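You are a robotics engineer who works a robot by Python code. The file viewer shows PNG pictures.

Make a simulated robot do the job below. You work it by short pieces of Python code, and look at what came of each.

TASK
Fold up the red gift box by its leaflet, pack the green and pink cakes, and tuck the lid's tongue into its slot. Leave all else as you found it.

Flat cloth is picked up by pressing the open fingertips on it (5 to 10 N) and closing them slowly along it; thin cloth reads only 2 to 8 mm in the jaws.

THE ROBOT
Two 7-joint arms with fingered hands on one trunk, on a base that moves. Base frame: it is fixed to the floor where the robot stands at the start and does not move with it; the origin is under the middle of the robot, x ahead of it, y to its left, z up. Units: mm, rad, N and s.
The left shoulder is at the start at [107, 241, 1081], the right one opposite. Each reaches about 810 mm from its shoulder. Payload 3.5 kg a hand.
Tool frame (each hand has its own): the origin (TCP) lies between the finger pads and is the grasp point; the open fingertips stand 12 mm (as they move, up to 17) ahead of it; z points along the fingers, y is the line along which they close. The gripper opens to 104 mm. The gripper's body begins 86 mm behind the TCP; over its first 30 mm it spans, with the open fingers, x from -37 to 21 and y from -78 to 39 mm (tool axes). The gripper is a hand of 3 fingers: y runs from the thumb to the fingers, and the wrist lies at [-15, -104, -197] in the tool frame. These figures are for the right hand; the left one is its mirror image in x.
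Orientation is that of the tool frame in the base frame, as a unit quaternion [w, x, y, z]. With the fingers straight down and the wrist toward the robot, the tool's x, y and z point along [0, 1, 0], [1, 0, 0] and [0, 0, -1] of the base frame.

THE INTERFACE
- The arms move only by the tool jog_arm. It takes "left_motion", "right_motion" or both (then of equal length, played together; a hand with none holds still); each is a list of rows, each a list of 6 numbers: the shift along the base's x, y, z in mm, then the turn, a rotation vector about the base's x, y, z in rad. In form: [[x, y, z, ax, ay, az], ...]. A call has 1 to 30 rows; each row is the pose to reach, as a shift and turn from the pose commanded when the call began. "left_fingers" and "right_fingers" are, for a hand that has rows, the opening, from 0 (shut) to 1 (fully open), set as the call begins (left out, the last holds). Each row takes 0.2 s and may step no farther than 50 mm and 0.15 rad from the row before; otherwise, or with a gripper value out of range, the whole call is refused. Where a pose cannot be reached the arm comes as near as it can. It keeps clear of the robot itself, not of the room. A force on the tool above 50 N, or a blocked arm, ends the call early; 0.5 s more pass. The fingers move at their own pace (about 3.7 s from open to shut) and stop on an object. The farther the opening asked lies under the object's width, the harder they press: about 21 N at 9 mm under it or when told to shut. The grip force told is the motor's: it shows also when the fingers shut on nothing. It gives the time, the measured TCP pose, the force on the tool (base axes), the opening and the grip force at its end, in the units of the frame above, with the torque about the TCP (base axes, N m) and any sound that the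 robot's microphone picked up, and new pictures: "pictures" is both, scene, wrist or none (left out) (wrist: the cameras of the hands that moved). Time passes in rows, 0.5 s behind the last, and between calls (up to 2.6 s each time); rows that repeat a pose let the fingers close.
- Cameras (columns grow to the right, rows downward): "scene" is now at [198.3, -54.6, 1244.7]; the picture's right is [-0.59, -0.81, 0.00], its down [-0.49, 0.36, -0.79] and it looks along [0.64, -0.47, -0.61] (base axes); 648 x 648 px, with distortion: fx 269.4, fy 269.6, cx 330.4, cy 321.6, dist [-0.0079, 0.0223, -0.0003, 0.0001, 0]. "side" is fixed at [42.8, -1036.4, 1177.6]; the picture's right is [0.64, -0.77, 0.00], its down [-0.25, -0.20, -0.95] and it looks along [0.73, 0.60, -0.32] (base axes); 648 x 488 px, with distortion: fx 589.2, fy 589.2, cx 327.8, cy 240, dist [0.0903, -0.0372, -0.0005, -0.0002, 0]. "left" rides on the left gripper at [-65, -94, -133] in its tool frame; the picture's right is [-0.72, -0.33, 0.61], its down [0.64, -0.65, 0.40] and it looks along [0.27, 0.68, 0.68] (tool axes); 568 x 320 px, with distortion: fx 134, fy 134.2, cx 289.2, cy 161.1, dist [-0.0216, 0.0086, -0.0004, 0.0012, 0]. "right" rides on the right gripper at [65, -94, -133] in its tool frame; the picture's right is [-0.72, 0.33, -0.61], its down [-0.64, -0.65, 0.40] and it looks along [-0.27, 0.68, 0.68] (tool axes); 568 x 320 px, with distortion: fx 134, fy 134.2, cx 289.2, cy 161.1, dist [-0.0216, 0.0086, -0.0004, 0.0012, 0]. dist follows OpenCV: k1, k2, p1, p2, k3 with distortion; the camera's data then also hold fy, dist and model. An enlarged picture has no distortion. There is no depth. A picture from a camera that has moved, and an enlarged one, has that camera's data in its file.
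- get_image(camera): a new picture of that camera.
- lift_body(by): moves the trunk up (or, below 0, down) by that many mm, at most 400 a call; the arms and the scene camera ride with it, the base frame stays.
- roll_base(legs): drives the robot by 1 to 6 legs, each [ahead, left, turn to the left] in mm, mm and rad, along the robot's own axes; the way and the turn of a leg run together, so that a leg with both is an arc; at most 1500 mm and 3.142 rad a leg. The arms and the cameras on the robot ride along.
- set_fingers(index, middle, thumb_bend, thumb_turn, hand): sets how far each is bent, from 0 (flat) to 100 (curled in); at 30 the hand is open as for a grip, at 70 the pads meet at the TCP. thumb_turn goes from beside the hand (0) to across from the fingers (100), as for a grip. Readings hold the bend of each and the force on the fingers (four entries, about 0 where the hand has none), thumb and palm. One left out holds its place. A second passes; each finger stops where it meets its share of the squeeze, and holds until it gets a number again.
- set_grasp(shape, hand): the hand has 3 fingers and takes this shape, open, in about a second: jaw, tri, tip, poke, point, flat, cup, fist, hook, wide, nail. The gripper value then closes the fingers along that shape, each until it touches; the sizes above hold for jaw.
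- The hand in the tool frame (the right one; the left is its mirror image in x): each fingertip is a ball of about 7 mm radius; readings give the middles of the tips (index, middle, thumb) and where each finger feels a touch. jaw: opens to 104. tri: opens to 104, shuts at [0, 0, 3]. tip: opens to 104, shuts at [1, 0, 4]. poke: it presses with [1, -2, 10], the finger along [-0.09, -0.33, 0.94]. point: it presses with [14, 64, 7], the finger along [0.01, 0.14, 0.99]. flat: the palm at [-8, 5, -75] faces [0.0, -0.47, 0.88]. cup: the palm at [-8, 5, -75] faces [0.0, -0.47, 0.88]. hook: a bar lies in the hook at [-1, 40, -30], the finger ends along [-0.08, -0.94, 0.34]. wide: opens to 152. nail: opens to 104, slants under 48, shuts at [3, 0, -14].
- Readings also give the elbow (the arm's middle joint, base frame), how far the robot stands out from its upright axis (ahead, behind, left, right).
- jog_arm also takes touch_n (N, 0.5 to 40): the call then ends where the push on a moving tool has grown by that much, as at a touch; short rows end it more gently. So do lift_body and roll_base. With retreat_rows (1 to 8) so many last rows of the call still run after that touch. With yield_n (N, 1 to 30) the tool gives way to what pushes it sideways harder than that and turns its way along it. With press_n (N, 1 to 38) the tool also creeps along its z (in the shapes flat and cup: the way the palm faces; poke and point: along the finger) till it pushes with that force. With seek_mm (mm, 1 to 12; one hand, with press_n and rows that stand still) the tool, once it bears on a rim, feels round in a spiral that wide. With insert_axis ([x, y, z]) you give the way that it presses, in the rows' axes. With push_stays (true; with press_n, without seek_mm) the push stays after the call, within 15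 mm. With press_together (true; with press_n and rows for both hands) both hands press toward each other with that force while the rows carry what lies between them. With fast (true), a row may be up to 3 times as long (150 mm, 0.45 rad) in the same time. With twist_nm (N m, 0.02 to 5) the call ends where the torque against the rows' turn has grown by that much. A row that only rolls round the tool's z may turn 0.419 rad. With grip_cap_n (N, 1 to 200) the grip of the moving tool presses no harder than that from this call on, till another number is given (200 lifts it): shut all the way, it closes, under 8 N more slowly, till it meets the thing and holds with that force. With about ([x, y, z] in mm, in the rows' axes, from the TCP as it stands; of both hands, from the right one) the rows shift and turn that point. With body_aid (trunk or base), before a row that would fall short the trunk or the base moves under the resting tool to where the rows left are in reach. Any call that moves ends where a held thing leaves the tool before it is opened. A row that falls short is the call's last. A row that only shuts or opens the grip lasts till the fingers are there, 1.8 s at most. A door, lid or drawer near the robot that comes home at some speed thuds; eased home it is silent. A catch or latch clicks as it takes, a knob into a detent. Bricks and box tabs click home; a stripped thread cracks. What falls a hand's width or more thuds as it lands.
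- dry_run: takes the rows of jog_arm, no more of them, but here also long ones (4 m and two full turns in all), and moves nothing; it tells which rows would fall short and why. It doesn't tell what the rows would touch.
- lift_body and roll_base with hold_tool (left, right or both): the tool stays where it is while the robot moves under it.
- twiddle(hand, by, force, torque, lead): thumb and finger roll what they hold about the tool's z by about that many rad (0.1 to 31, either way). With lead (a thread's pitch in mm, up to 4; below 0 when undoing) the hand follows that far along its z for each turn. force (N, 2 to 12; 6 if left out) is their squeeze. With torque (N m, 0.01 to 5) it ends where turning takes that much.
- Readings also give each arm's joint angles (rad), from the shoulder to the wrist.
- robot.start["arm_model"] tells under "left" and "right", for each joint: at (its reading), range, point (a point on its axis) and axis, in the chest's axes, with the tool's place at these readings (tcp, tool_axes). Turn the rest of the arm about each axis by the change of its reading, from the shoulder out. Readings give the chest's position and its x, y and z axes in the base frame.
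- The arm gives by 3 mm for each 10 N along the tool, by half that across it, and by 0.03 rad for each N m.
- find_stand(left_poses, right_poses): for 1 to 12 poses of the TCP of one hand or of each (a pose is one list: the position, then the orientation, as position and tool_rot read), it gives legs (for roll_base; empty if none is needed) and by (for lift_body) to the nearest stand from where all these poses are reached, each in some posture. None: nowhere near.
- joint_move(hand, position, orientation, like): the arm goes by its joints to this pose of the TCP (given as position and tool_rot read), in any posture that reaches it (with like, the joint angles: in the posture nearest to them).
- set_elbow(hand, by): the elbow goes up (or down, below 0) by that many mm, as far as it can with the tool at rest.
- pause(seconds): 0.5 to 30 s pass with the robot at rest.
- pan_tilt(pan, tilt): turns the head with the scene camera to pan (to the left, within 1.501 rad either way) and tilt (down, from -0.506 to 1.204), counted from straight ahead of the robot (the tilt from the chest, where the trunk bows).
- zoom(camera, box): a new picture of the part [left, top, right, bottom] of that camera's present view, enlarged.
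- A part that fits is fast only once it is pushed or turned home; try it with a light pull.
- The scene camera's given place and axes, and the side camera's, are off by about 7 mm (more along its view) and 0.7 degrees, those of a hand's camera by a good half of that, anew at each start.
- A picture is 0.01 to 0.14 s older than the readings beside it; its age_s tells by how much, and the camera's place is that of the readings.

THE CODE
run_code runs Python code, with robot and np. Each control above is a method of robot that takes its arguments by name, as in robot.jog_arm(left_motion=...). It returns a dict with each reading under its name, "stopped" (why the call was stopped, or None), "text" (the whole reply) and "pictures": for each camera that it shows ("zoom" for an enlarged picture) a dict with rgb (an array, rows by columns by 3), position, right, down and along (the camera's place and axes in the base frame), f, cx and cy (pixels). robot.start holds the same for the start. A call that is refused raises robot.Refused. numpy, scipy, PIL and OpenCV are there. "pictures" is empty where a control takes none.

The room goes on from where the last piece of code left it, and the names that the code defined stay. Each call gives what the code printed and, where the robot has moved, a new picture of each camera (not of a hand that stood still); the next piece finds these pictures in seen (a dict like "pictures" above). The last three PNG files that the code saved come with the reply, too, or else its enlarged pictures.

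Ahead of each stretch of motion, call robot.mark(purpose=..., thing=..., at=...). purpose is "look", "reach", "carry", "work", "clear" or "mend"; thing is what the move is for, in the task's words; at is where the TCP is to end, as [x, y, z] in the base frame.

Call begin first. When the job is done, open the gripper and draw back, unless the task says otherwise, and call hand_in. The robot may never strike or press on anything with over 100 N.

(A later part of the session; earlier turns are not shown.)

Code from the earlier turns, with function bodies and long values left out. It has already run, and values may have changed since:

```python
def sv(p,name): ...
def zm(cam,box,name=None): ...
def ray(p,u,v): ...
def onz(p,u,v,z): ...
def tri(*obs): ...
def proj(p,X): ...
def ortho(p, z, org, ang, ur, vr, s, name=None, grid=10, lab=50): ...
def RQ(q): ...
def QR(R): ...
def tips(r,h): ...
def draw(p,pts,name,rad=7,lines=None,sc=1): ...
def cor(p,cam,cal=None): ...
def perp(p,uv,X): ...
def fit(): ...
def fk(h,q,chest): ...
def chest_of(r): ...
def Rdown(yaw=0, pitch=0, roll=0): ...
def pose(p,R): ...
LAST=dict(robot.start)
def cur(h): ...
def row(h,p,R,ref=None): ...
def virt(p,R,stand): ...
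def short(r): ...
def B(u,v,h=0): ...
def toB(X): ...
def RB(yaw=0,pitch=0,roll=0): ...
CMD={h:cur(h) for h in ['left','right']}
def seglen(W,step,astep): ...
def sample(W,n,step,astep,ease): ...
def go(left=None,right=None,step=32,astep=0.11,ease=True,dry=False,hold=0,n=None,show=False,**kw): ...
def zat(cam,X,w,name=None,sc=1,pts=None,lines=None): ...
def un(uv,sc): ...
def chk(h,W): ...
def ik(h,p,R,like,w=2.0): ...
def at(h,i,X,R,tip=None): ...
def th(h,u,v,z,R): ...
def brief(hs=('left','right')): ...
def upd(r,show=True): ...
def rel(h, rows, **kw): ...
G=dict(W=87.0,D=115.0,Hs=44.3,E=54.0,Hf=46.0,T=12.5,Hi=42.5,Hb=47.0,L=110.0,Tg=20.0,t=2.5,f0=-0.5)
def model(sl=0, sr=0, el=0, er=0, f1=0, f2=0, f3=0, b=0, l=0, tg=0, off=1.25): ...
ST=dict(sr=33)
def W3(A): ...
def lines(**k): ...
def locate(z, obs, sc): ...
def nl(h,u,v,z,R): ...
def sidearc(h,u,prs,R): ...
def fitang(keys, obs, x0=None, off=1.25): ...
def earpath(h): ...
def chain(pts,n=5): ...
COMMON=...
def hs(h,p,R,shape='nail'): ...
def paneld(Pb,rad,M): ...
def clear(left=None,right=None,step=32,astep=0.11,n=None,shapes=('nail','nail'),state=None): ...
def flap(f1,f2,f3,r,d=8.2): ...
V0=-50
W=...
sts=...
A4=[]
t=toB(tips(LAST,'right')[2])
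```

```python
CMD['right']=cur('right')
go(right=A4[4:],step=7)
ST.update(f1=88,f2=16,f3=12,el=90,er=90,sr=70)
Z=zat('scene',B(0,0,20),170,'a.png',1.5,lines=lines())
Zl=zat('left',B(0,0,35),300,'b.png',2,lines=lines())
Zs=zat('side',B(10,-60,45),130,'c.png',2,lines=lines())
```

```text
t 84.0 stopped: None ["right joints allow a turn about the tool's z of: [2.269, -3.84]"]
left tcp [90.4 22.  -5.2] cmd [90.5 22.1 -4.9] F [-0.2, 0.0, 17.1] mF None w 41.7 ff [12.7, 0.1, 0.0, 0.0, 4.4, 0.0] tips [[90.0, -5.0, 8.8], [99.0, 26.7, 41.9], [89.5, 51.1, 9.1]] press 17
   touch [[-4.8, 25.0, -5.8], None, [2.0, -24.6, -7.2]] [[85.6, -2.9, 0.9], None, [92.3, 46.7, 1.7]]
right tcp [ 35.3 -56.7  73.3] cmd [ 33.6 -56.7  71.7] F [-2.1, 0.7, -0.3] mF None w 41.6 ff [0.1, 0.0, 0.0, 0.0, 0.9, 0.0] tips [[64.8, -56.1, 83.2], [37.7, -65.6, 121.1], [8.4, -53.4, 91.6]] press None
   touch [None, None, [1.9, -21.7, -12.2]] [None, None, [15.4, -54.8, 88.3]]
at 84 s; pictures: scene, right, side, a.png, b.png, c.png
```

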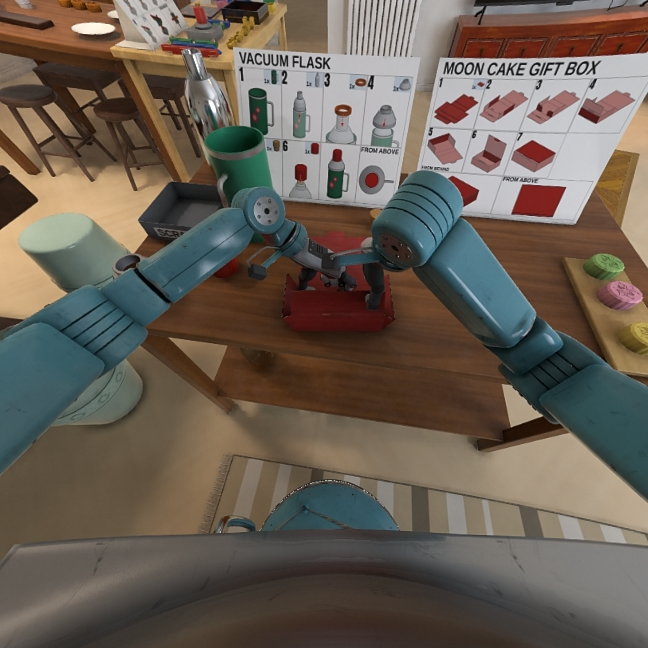

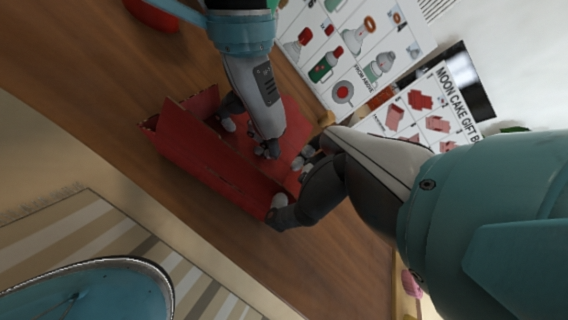

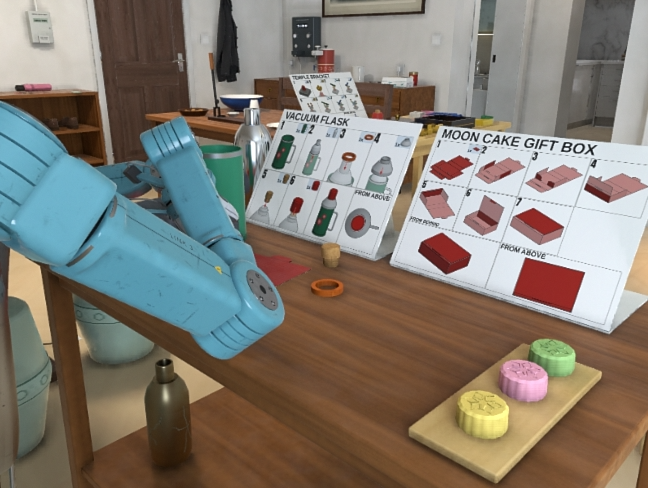

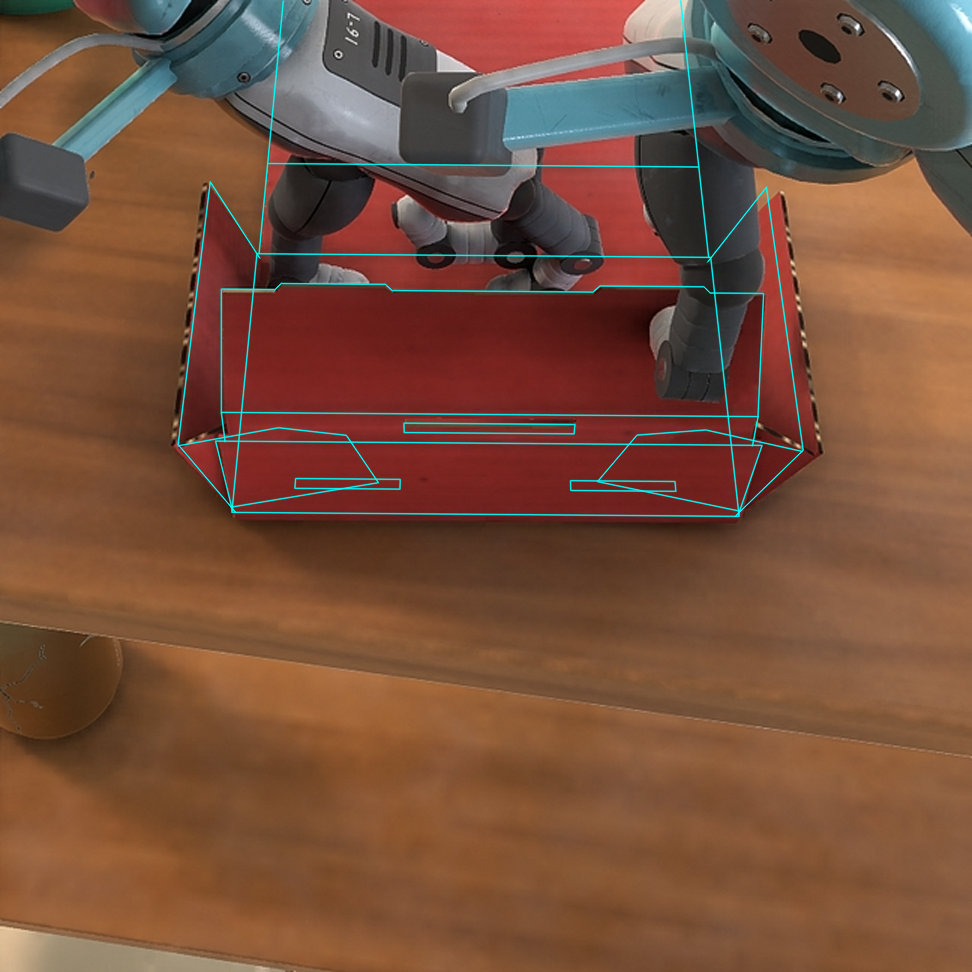

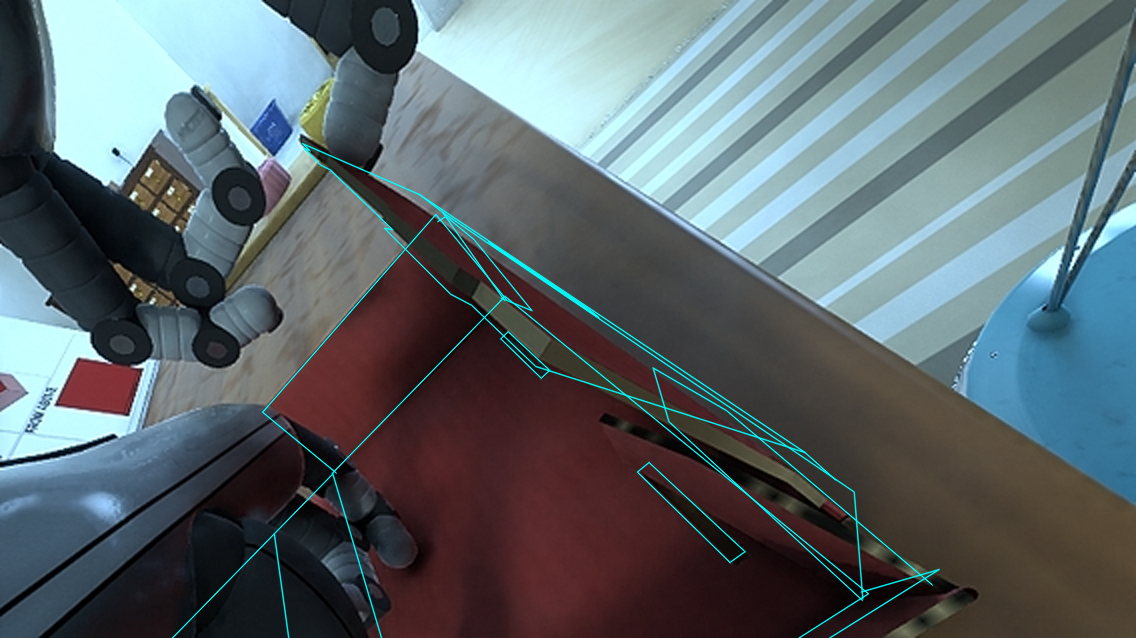

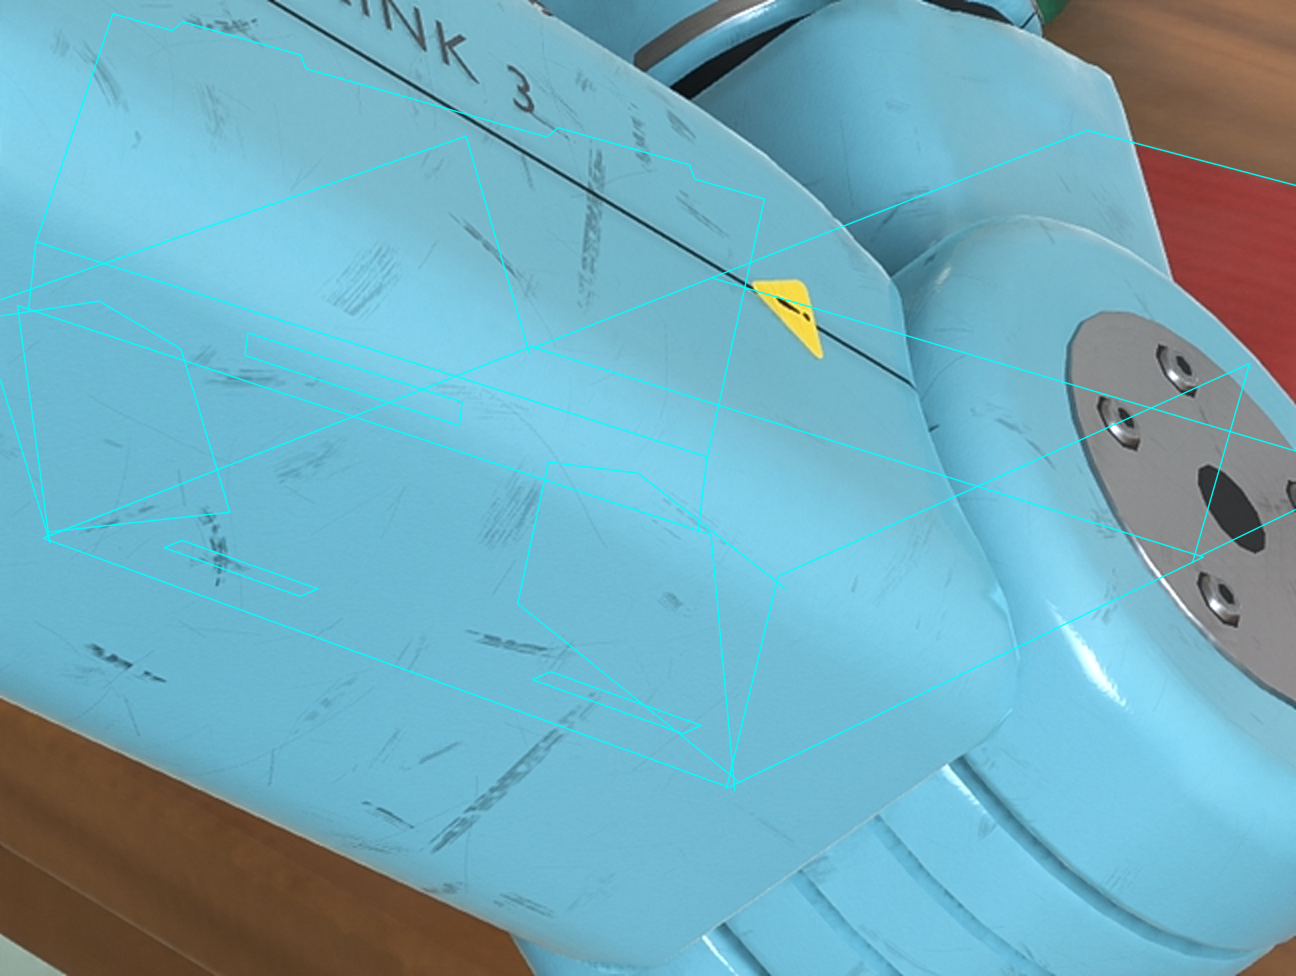

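```python
def bright(z,g=0.6):
    q=dict(z); q['rgb']=(255*(np.asarray(z['rgb'])/255.)**g).astype(np.uint8); return q
Zr=zat('right',B(10,10,50),260); draw(bright(Zr),None,'a.png',sc=2)
draw(bright(Z),None,'b.png',sc=1.5); draw(bright(Zl),None,'c.png',sc=2)
```

```text
at 84 s; pictures: a.png, b.png, c.png
```

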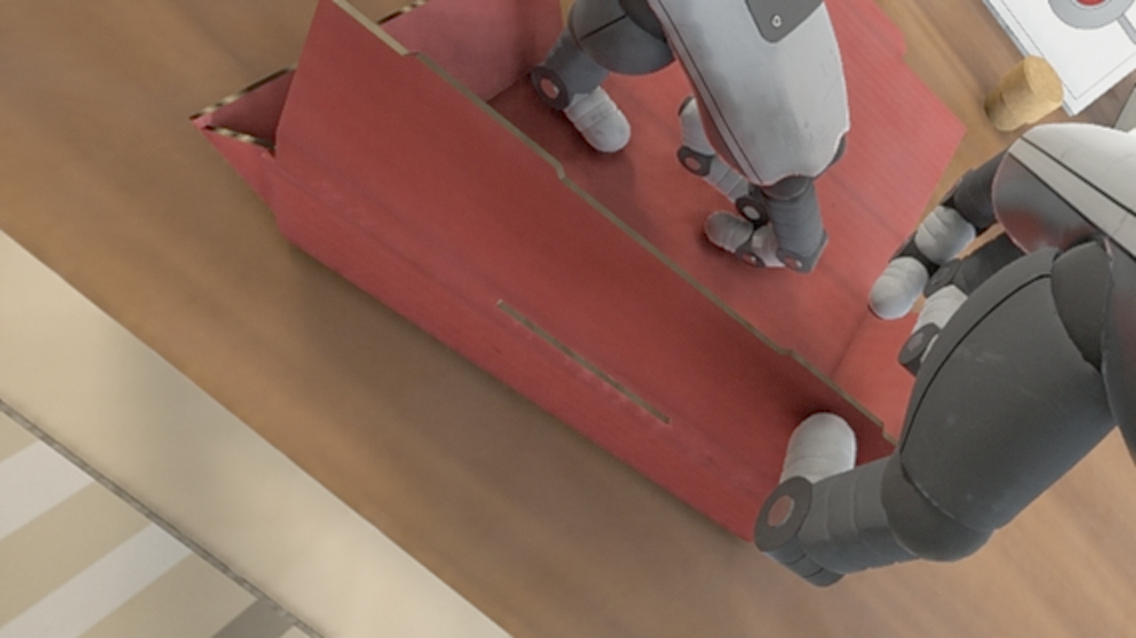

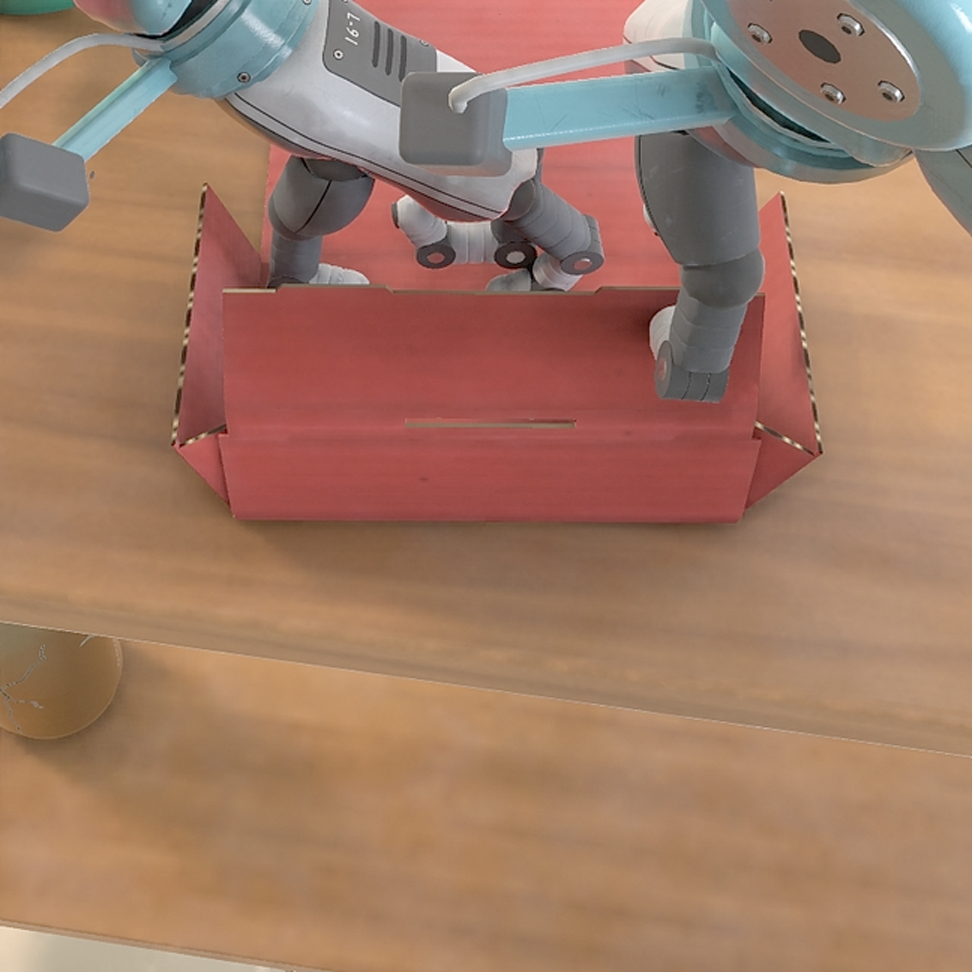

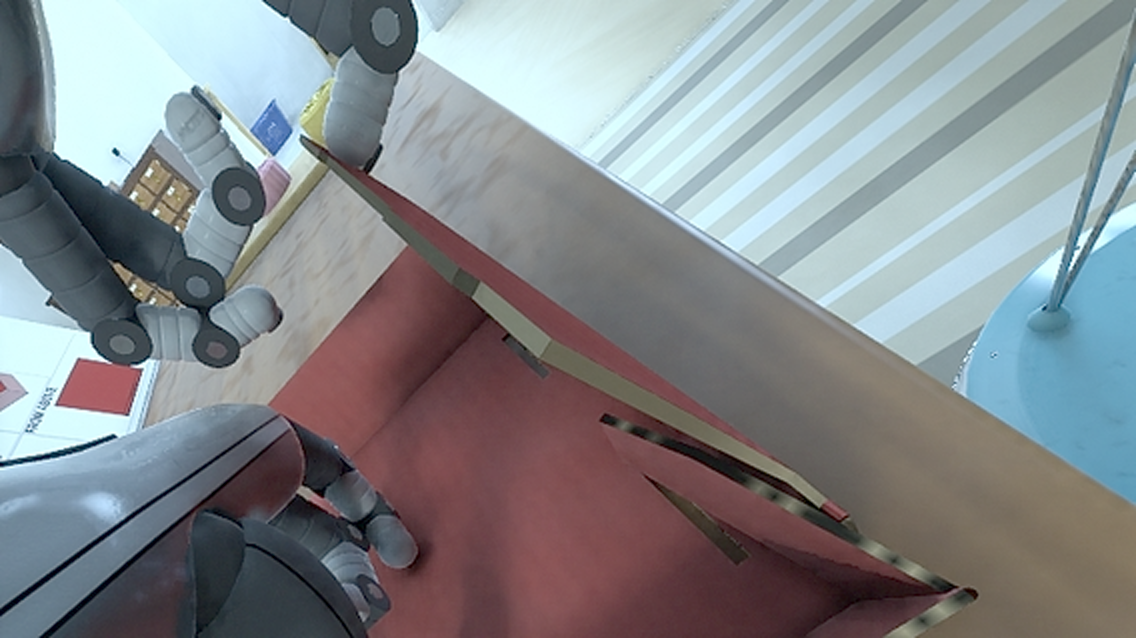

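```python
fitang(['f1','f2','f3'],[(Z,1.5,'front',1,(218,435)),(Z,1.5,'front',2,(760,440)),(Z,1.5,'inner',1,(223,293)),(Z,1.5,'inner',10,(764,296)),(Zl,2,'front',1,(848,518)),(Zl,2,'inner',1,(550,340)),(Zl,2,'inner',0,(792,468))],off=-1.25)
fitang(['sl','el','sr'],[(Z,1.5,'sideL',1,(174,444)),(Z,1.5,'sideL',2,(204,184)),(Z,1.5,'sideR',1,(820,452)),(Z,1.5,'sideR',2,(782,192)),(Zl,2,'earL',2,(603,418)),(Zl,2,'sideL',1,(974,593))],off=0)
M=model(**ST,off=0); print(M['earL']); print(model(**{**ST,'er':100},off=0)['earR']); print(M['top'],M['inner'][1])
draw(bright(Zl),None,'a.png',sc=2,lines=[W3(a) for a in M.values()]); draw(bright(Zr),None,'b.png',sc=2,lines=[W3(a) for a in M.values()])
print(LAST['right_joint angles'])
```

```text
{'sr': 70, 'sl': 72, 'el': 90, 'er': 90, 'f1': 93.8, 'f2': 11.3, 'f3': 3.2} [0.7 0.4 1.6 0.9 2.4 1.6 1. ]
{'sr': 63.1, 'sl': 70.2, 'el': 105.3, 'er': 90, 'f1': 93.8, 'f2': 11.3, 'f3': 3.2} [1.2 0.5 0.7 0.2 0.9 1.5]
[[  0.   87.6   2.9]
 [ 14.2  38.6  20.6]
 [ 14.2  48.7  48.6]
 [  9.2  69.5  52.2]
 [  0.  101.2  40.8]]
[[   0.   -87.8    2.9]
 [   9.4  -40.4   26.9]
 [   9.4  -53.9   53.5]
 [   6.1  -75.3   54.3]
 [   0.  -106.    38.7]]
[[  2.5  84.   47.1]
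 [  5.8  84.   59.2]
 [  5.8 -84.   59.2]
 [  2.5 -84.   47.1]] [19.1 81.  99.6]
[1.019, 0.222, -0.803, 2.004, 0.379, -2.011, 0.942]
at 84 s; pictures: a.png, b.png
```

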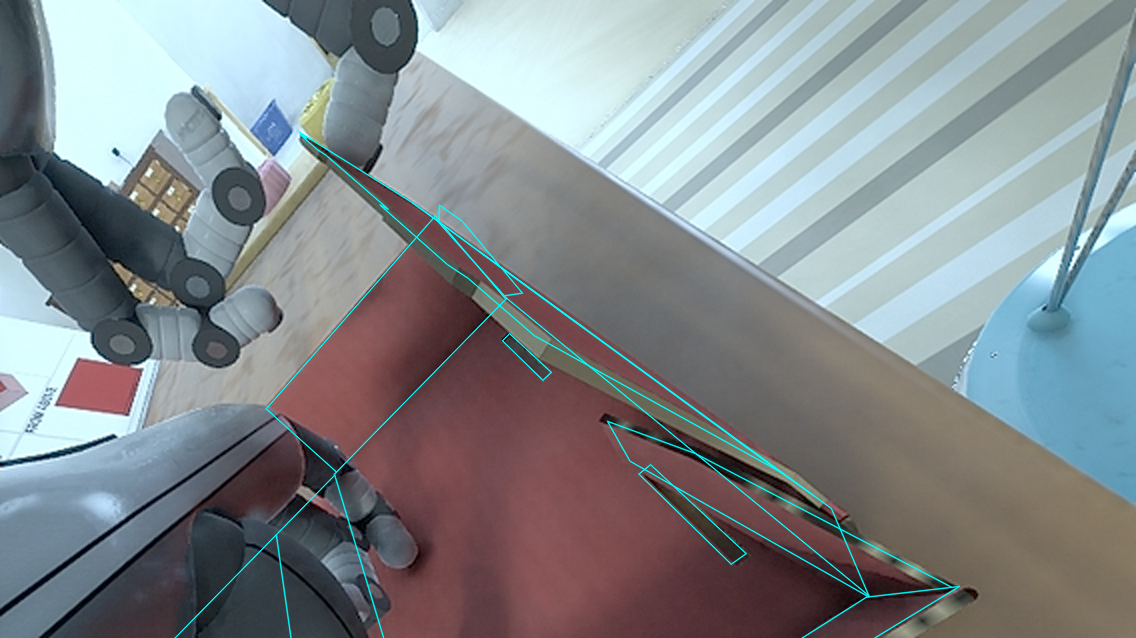

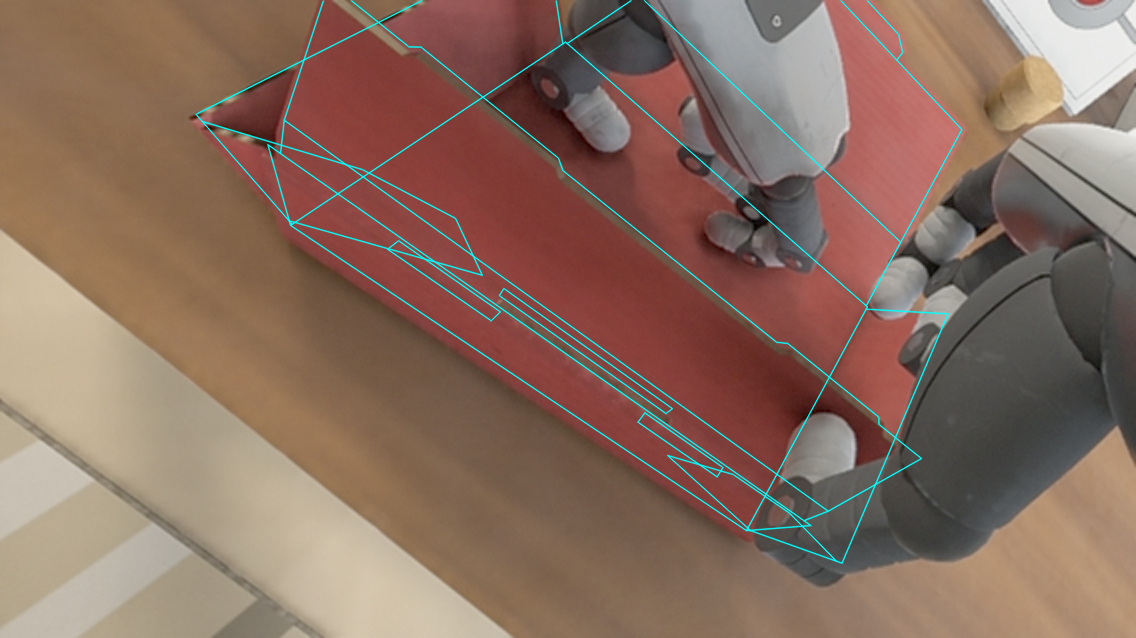

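```python
JT=np.array([0,0,4.])
def pin(f1,f2,f3,r,R,v=-54):
    u,z=flap(f1,f2,f3,r,0); return at('right',0,B(u,v,z),R,JT)
chk('right',[pin(82,10,6,34,RB(0,-4)),pin(83,25,14,34,RB(0,-12)),pin(85,45,14,34,RB(0,-20)),pin(86,60,14,34,RB(0,-22))])
robot.mark(purpose='reach',thing='red gift box: pinch the front flap',at=list(pin(82,10,6,34,RB(0,-4))[0]))
upd(robot.set_grasp(shape='jaw',hand='right'),False); brief()
Z=zat('scene',B(0,0,20),170,'a.png',1.5)
Zl=zat('left',B(0,0,55),300); draw(bright(Zl),None,'b.png',sc=2)
```

```text
every row is in reach
left tcp [90.6 22.2 -4.9] cmd [90.5 22.1 -4.9] F [0.5, -0.5, 16.4] mF None w 41.8 ff [12.6, 0.1, 0.0, 0.0, 4.5, 0.0] tips [[90.1, -4.8, 9.1], [99.2, 26.9, 42.2], [89.8, 51.3, 9.4]] press 17
   touch [[-5.4, 24.6, -6.2], None, [1.4, -24.9, -6.7]] [[85.2, -2.3, 1.6], None, [91.9, 47.2, 1.5]]
right tcp [ 35.5 -56.8  73.4] cmd [ 33.6 -56.7  71.7] F [-0.6, -0.3, -0.6] mF None w 95.6 ff [0.1, 0.0, 0.1, 0.0, 0.6, 0.0] tips [[91.9, -51.8, 62.7], [86.7, -67.3, 61.9], [-22.9, -56.7, 79.5]] press None
   touch [None, None, [0.7, -42.1, -23.2]] [None, None, [-3.1, -56.0, 102.1]]
at 85 s; pictures: scene, right, side, a.png, b.png
```

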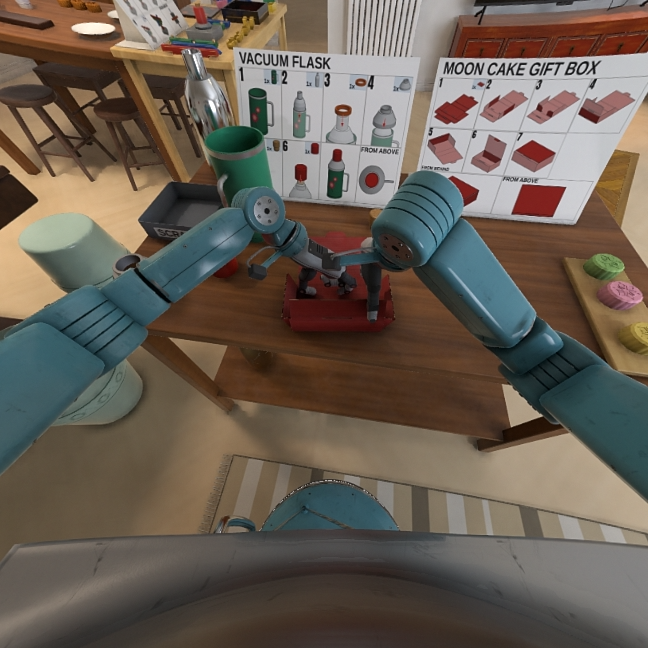

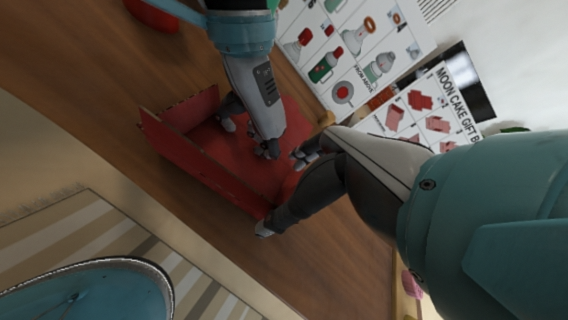

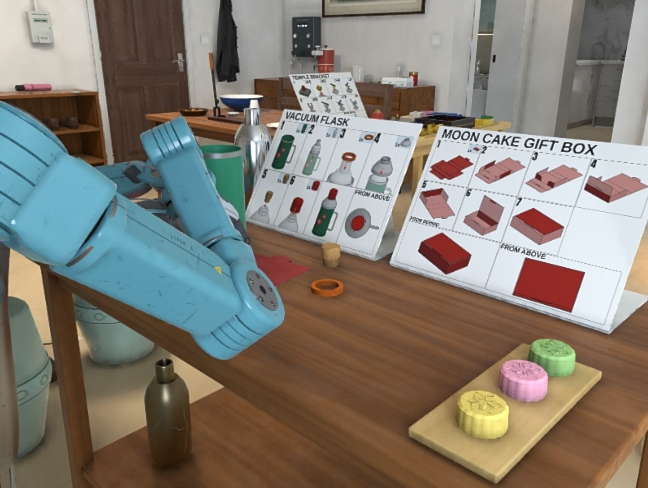

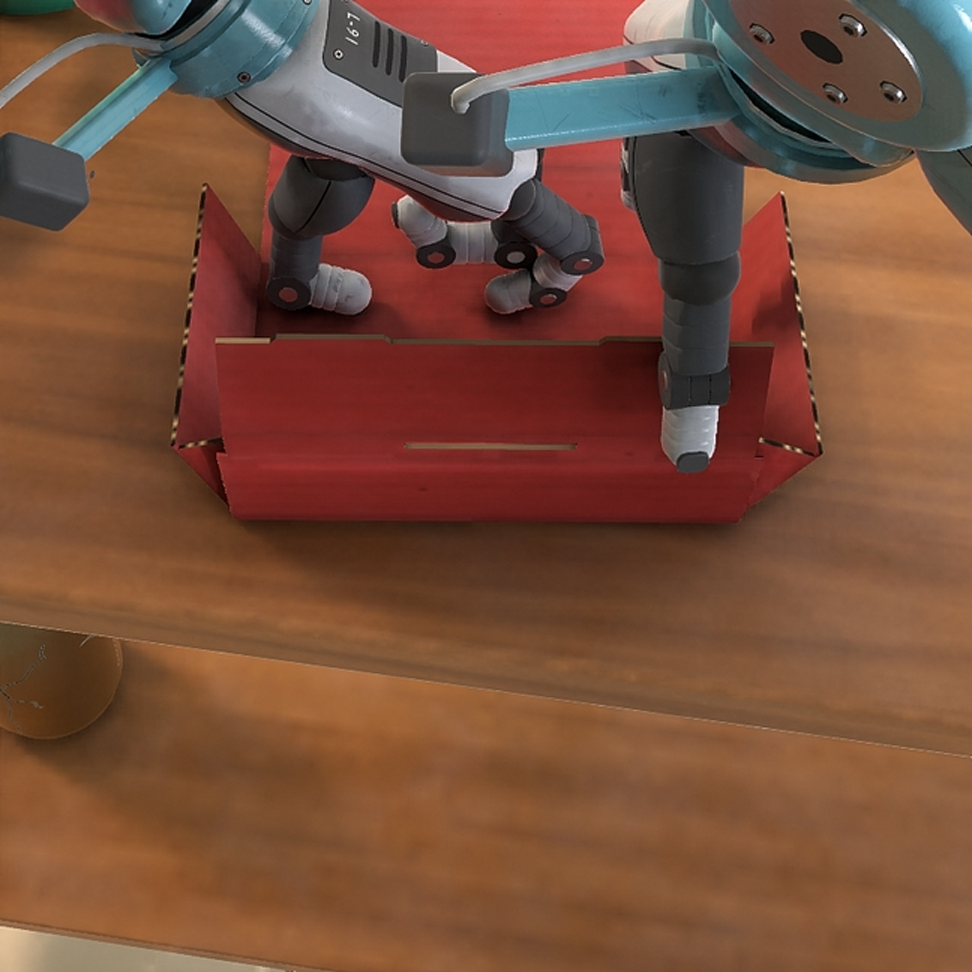

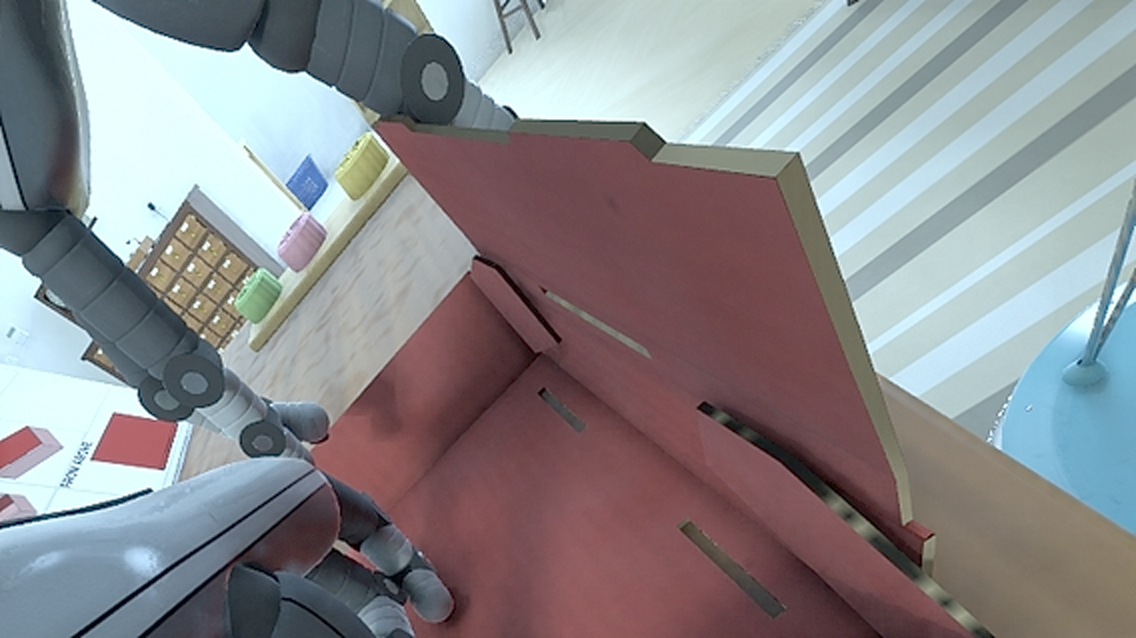

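```python
ST.update(sl=70,sr=63,el=88,er=88)
CMD['right']=(cur('right')[0],RB(0,-8))
go(right=[pin(82,8,4,34,RB(0,-2))],n=18,ease=False,hold=3,right_fingers=0.0,grip_cap_n=8)
Zl=zat('left',B(0,0,55),300); draw(bright(Zl),None,'a.png',sc=2)
```

```text
t 89.6 stopped: None ["right joints allow a turn about the tool's z of: [1.396, -4.363]"]
left tcp [90.7 22.4 -5. ] cmd [90.5 22.1 -4.9] F [-0.4, 1.1, 16.5] mF [0.89, 0.08, 17.24] w 42.7 ff [12.8, 0.1, 0.1, 0.0, 4.1, 0.0] tips [[90.2, -4.6, 9.0], [99.4, 27.0, 42.1], [87.7, 52.2, 9.5]] press 17
   touch [[-5.1, 24.7, -6.5], None, [0.2, -23.2, -7.1]] [[85.5, -2.2, 1.7], None, [90.9, 45.7, 1.9]]
right tcp [ -4.4 -53.8  97.5] cmd [ -4.4 -54.   97.2] F [0.6, 0.0, -0.1] mF [0.13, 0.2, 0.13] w 28.5 ff [0.1, 0.0, 0.0, 0.0, 0.1, 0.0] tips [[-1.9, -47.7, 93.1], [-1.6, -64.2, 94.3], [-49.0, -53.7, 96.3]] press None
at 90 s; pictures: scene, right, side, a.png
```

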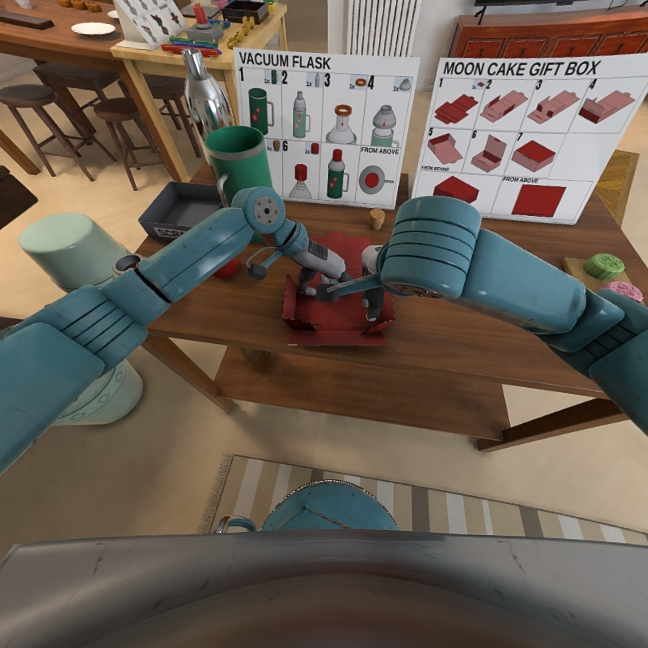

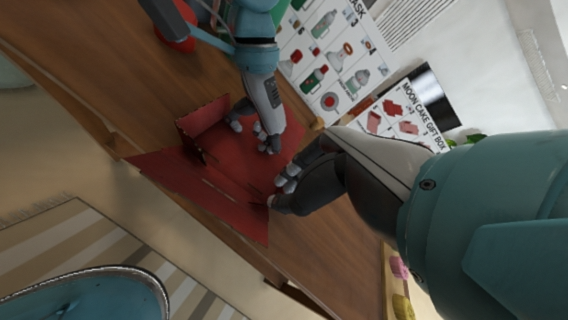

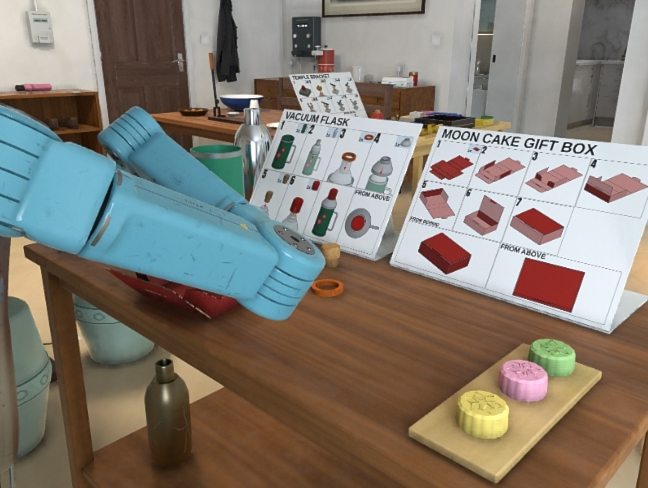

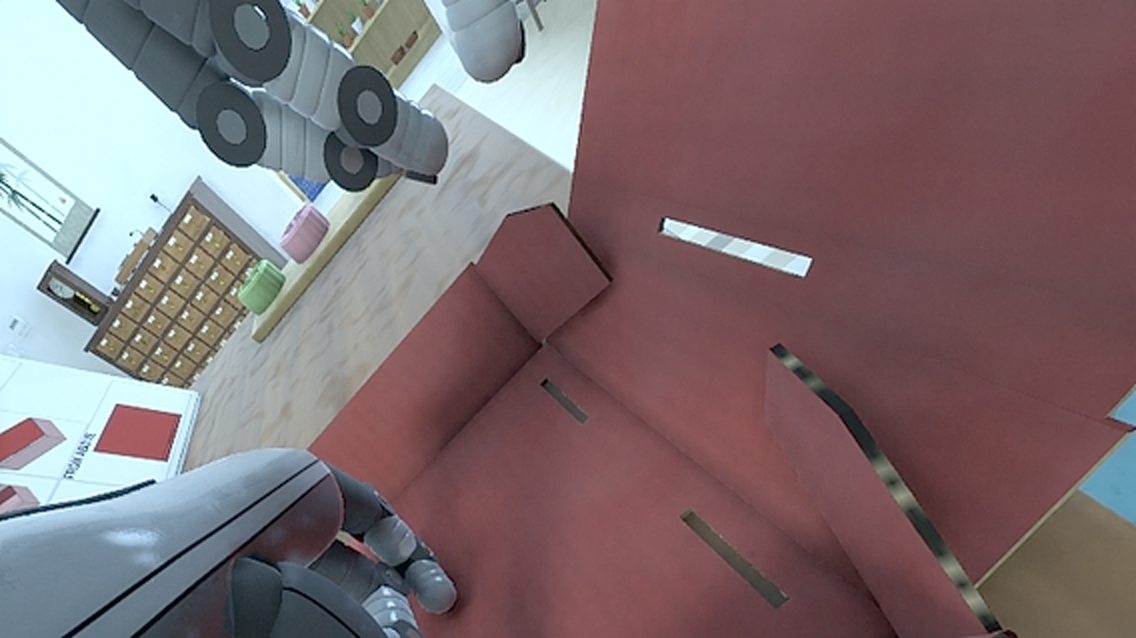

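```python
Z=zat('scene',B(0,0,20),170); 
fitang(['f1','sr','er','el'],[(Zl,2,'front',1,(1128,425)),(Zl,2,'slotT',0,(808,277)),(Zl,2,'slotT',3,(658,231)),(Zl,2,'sideR',1,(472,263)),(Zl,2,'earR',1,(609,281)),(Zl,2,'earR',2,(551,205)),(Zl,2,'earR',3,(505,216)),(Zl,2,'earL',2,(770,349)),(Zl,2,'earL',1,(765,416))],[48,63,58,75])
ST.update(f2=0,f3=0)
draw(bright(Z,.7),None,'a.png',sc=1.5,lines=lines()); draw(bright(Zl),None,'b.png',sc=2,lines=lines())
Zr=zat('right',B(-20,0,40),280); draw(bright(Zr),None,'c.png',sc=2,lines=lines())
print(LAST['right_joint angles'],LAST['right_elbow'])
```

```text
{'sr': 60.4, 'sl': 70, 'el': 71.9, 'er': 59.6, 'f1': 41.1, 'f2': 11.3, 'f3': 3.2} [2.1 2.7 2.6 1.5 0.3 0.2 0.7 2.9 3.4]
[1.239, 0.379, -1.087, 2.225, 0.576, -2.011, 1.326] [497.5, -577.2, 931.5]
at 90 s; pictures: a.png, b.png, c.png
```

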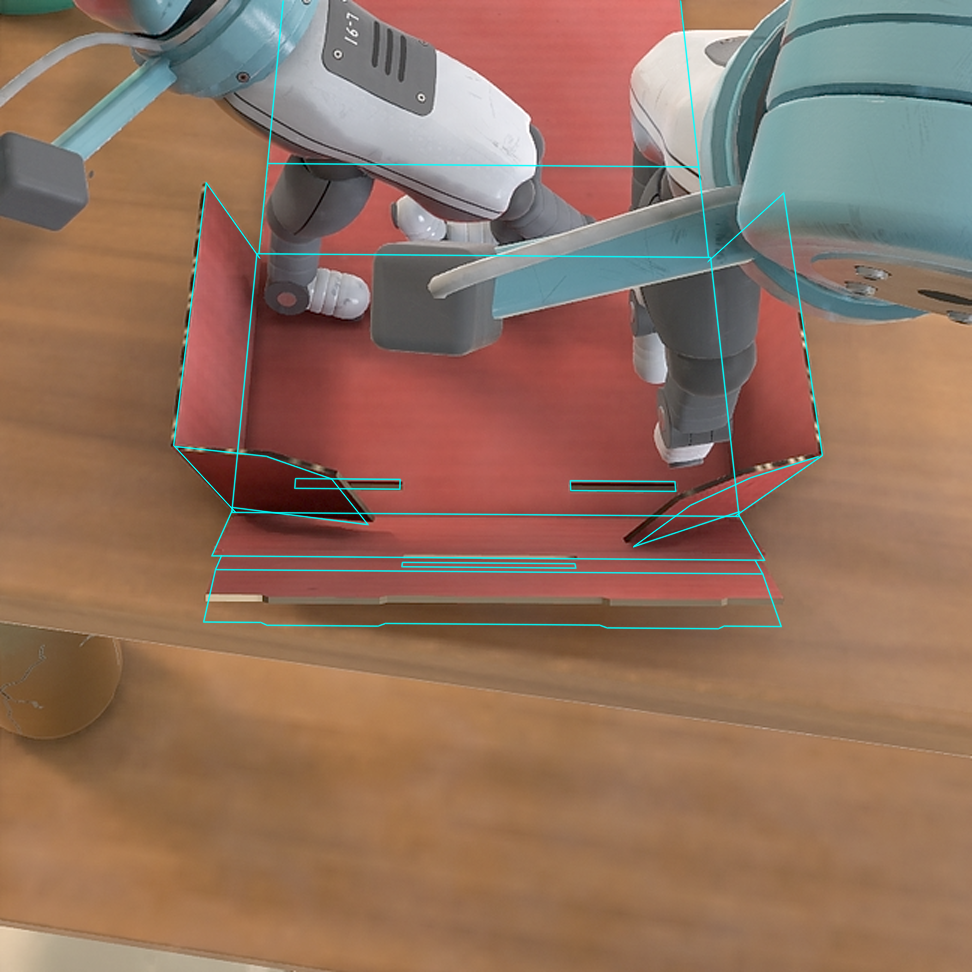

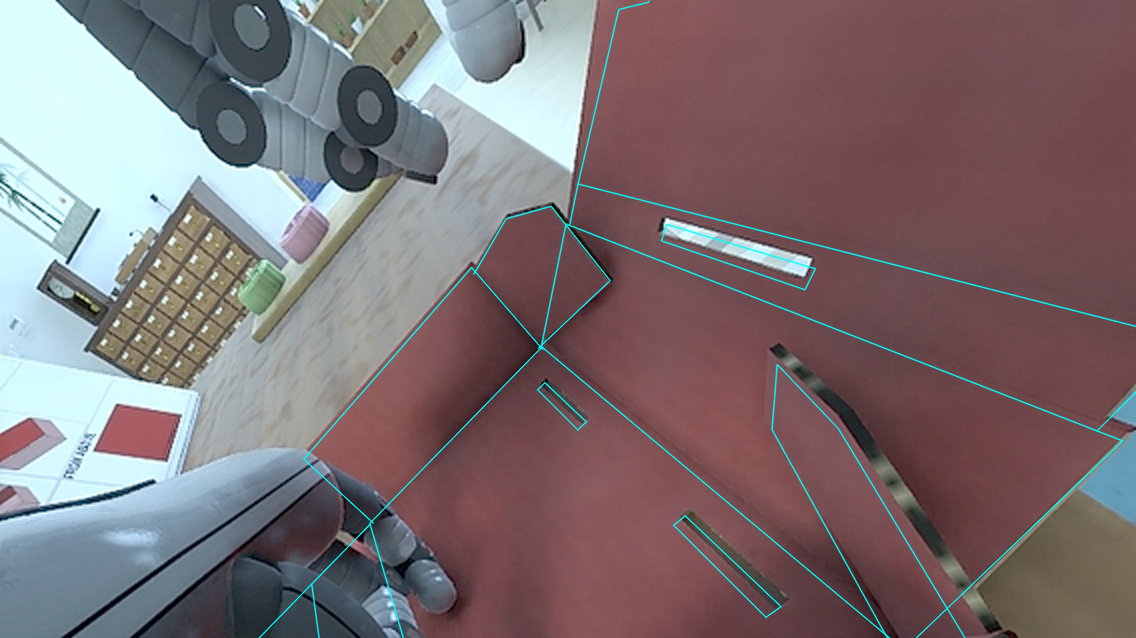

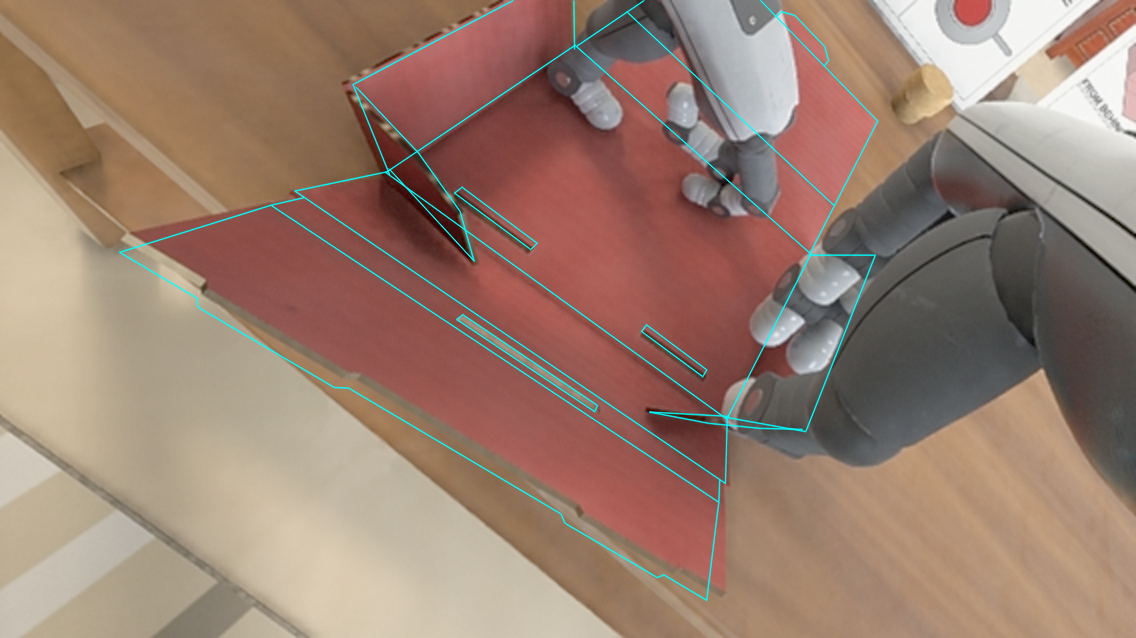

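```python
ST.update(f1=41.5,f2=4,f3=3,sr=61,er=60,el=75)
JTH=np.array([0,-38.,7])
def jt(u,v,z,R): return at('right',2,B(u,v,z),R,JTH)
robot.mark(purpose='mend',thing='red gift box: crease the right ear deeper and square its wall',at=list(jt(28,-73,24,RB(0,25))[0]))
go(right=[jt(-27,-84,60,RB(12,22))],step=10,astep=0.07,right_fingers=0.6)
print(LAST['right_fingertips'])
Zl=zat('left',B(0,-60,55),200); draw(bright(Zl),None,'a.png',sc=2)
```

```text
t 92.3 stopped: None ["right joints allow a turn about the tool's z of: [1.047, -5.585]"]
left tcp [90.6 22.  -4.9] cmd [90.5 22.1 -4.9] F [0.9, -0.8, 17.2] mF None w 41.3 ff [14.1, 0.1, 0.1, 0.1, 3.2, 0.0] tips [[90.1, -5.0, 9.2], [99.3, 26.9, 42.2], [89.7, 51.2, 9.8]] press 17
   touch [[-4.4, 23.6, -6.6], None, [2.2, -26.2, -6.4]] [[86.2, -1.5, 2.1], None, [92.7, 48.3, 1.1]]
right tcp [  4.4 -74.6  80.3] cmd [  4.9 -77.2  80.7] F [0.3, 0.1, -0.1] mF None w 60.4 ff [0.0, 0.1, 0.0, 0.0, 0.1, 0.1] tips [[38.9, -61.3, 90.3], [43.9, -77.4, 91.1], [-30.5, -81.7, 62.9]] press None
[[5.8, 37.6, 4.2], [-11.0, 39.4, 4.0], [0.3, -39.5, 3.0]]
at 92 s; pictures: scene, right, side, a.png
```

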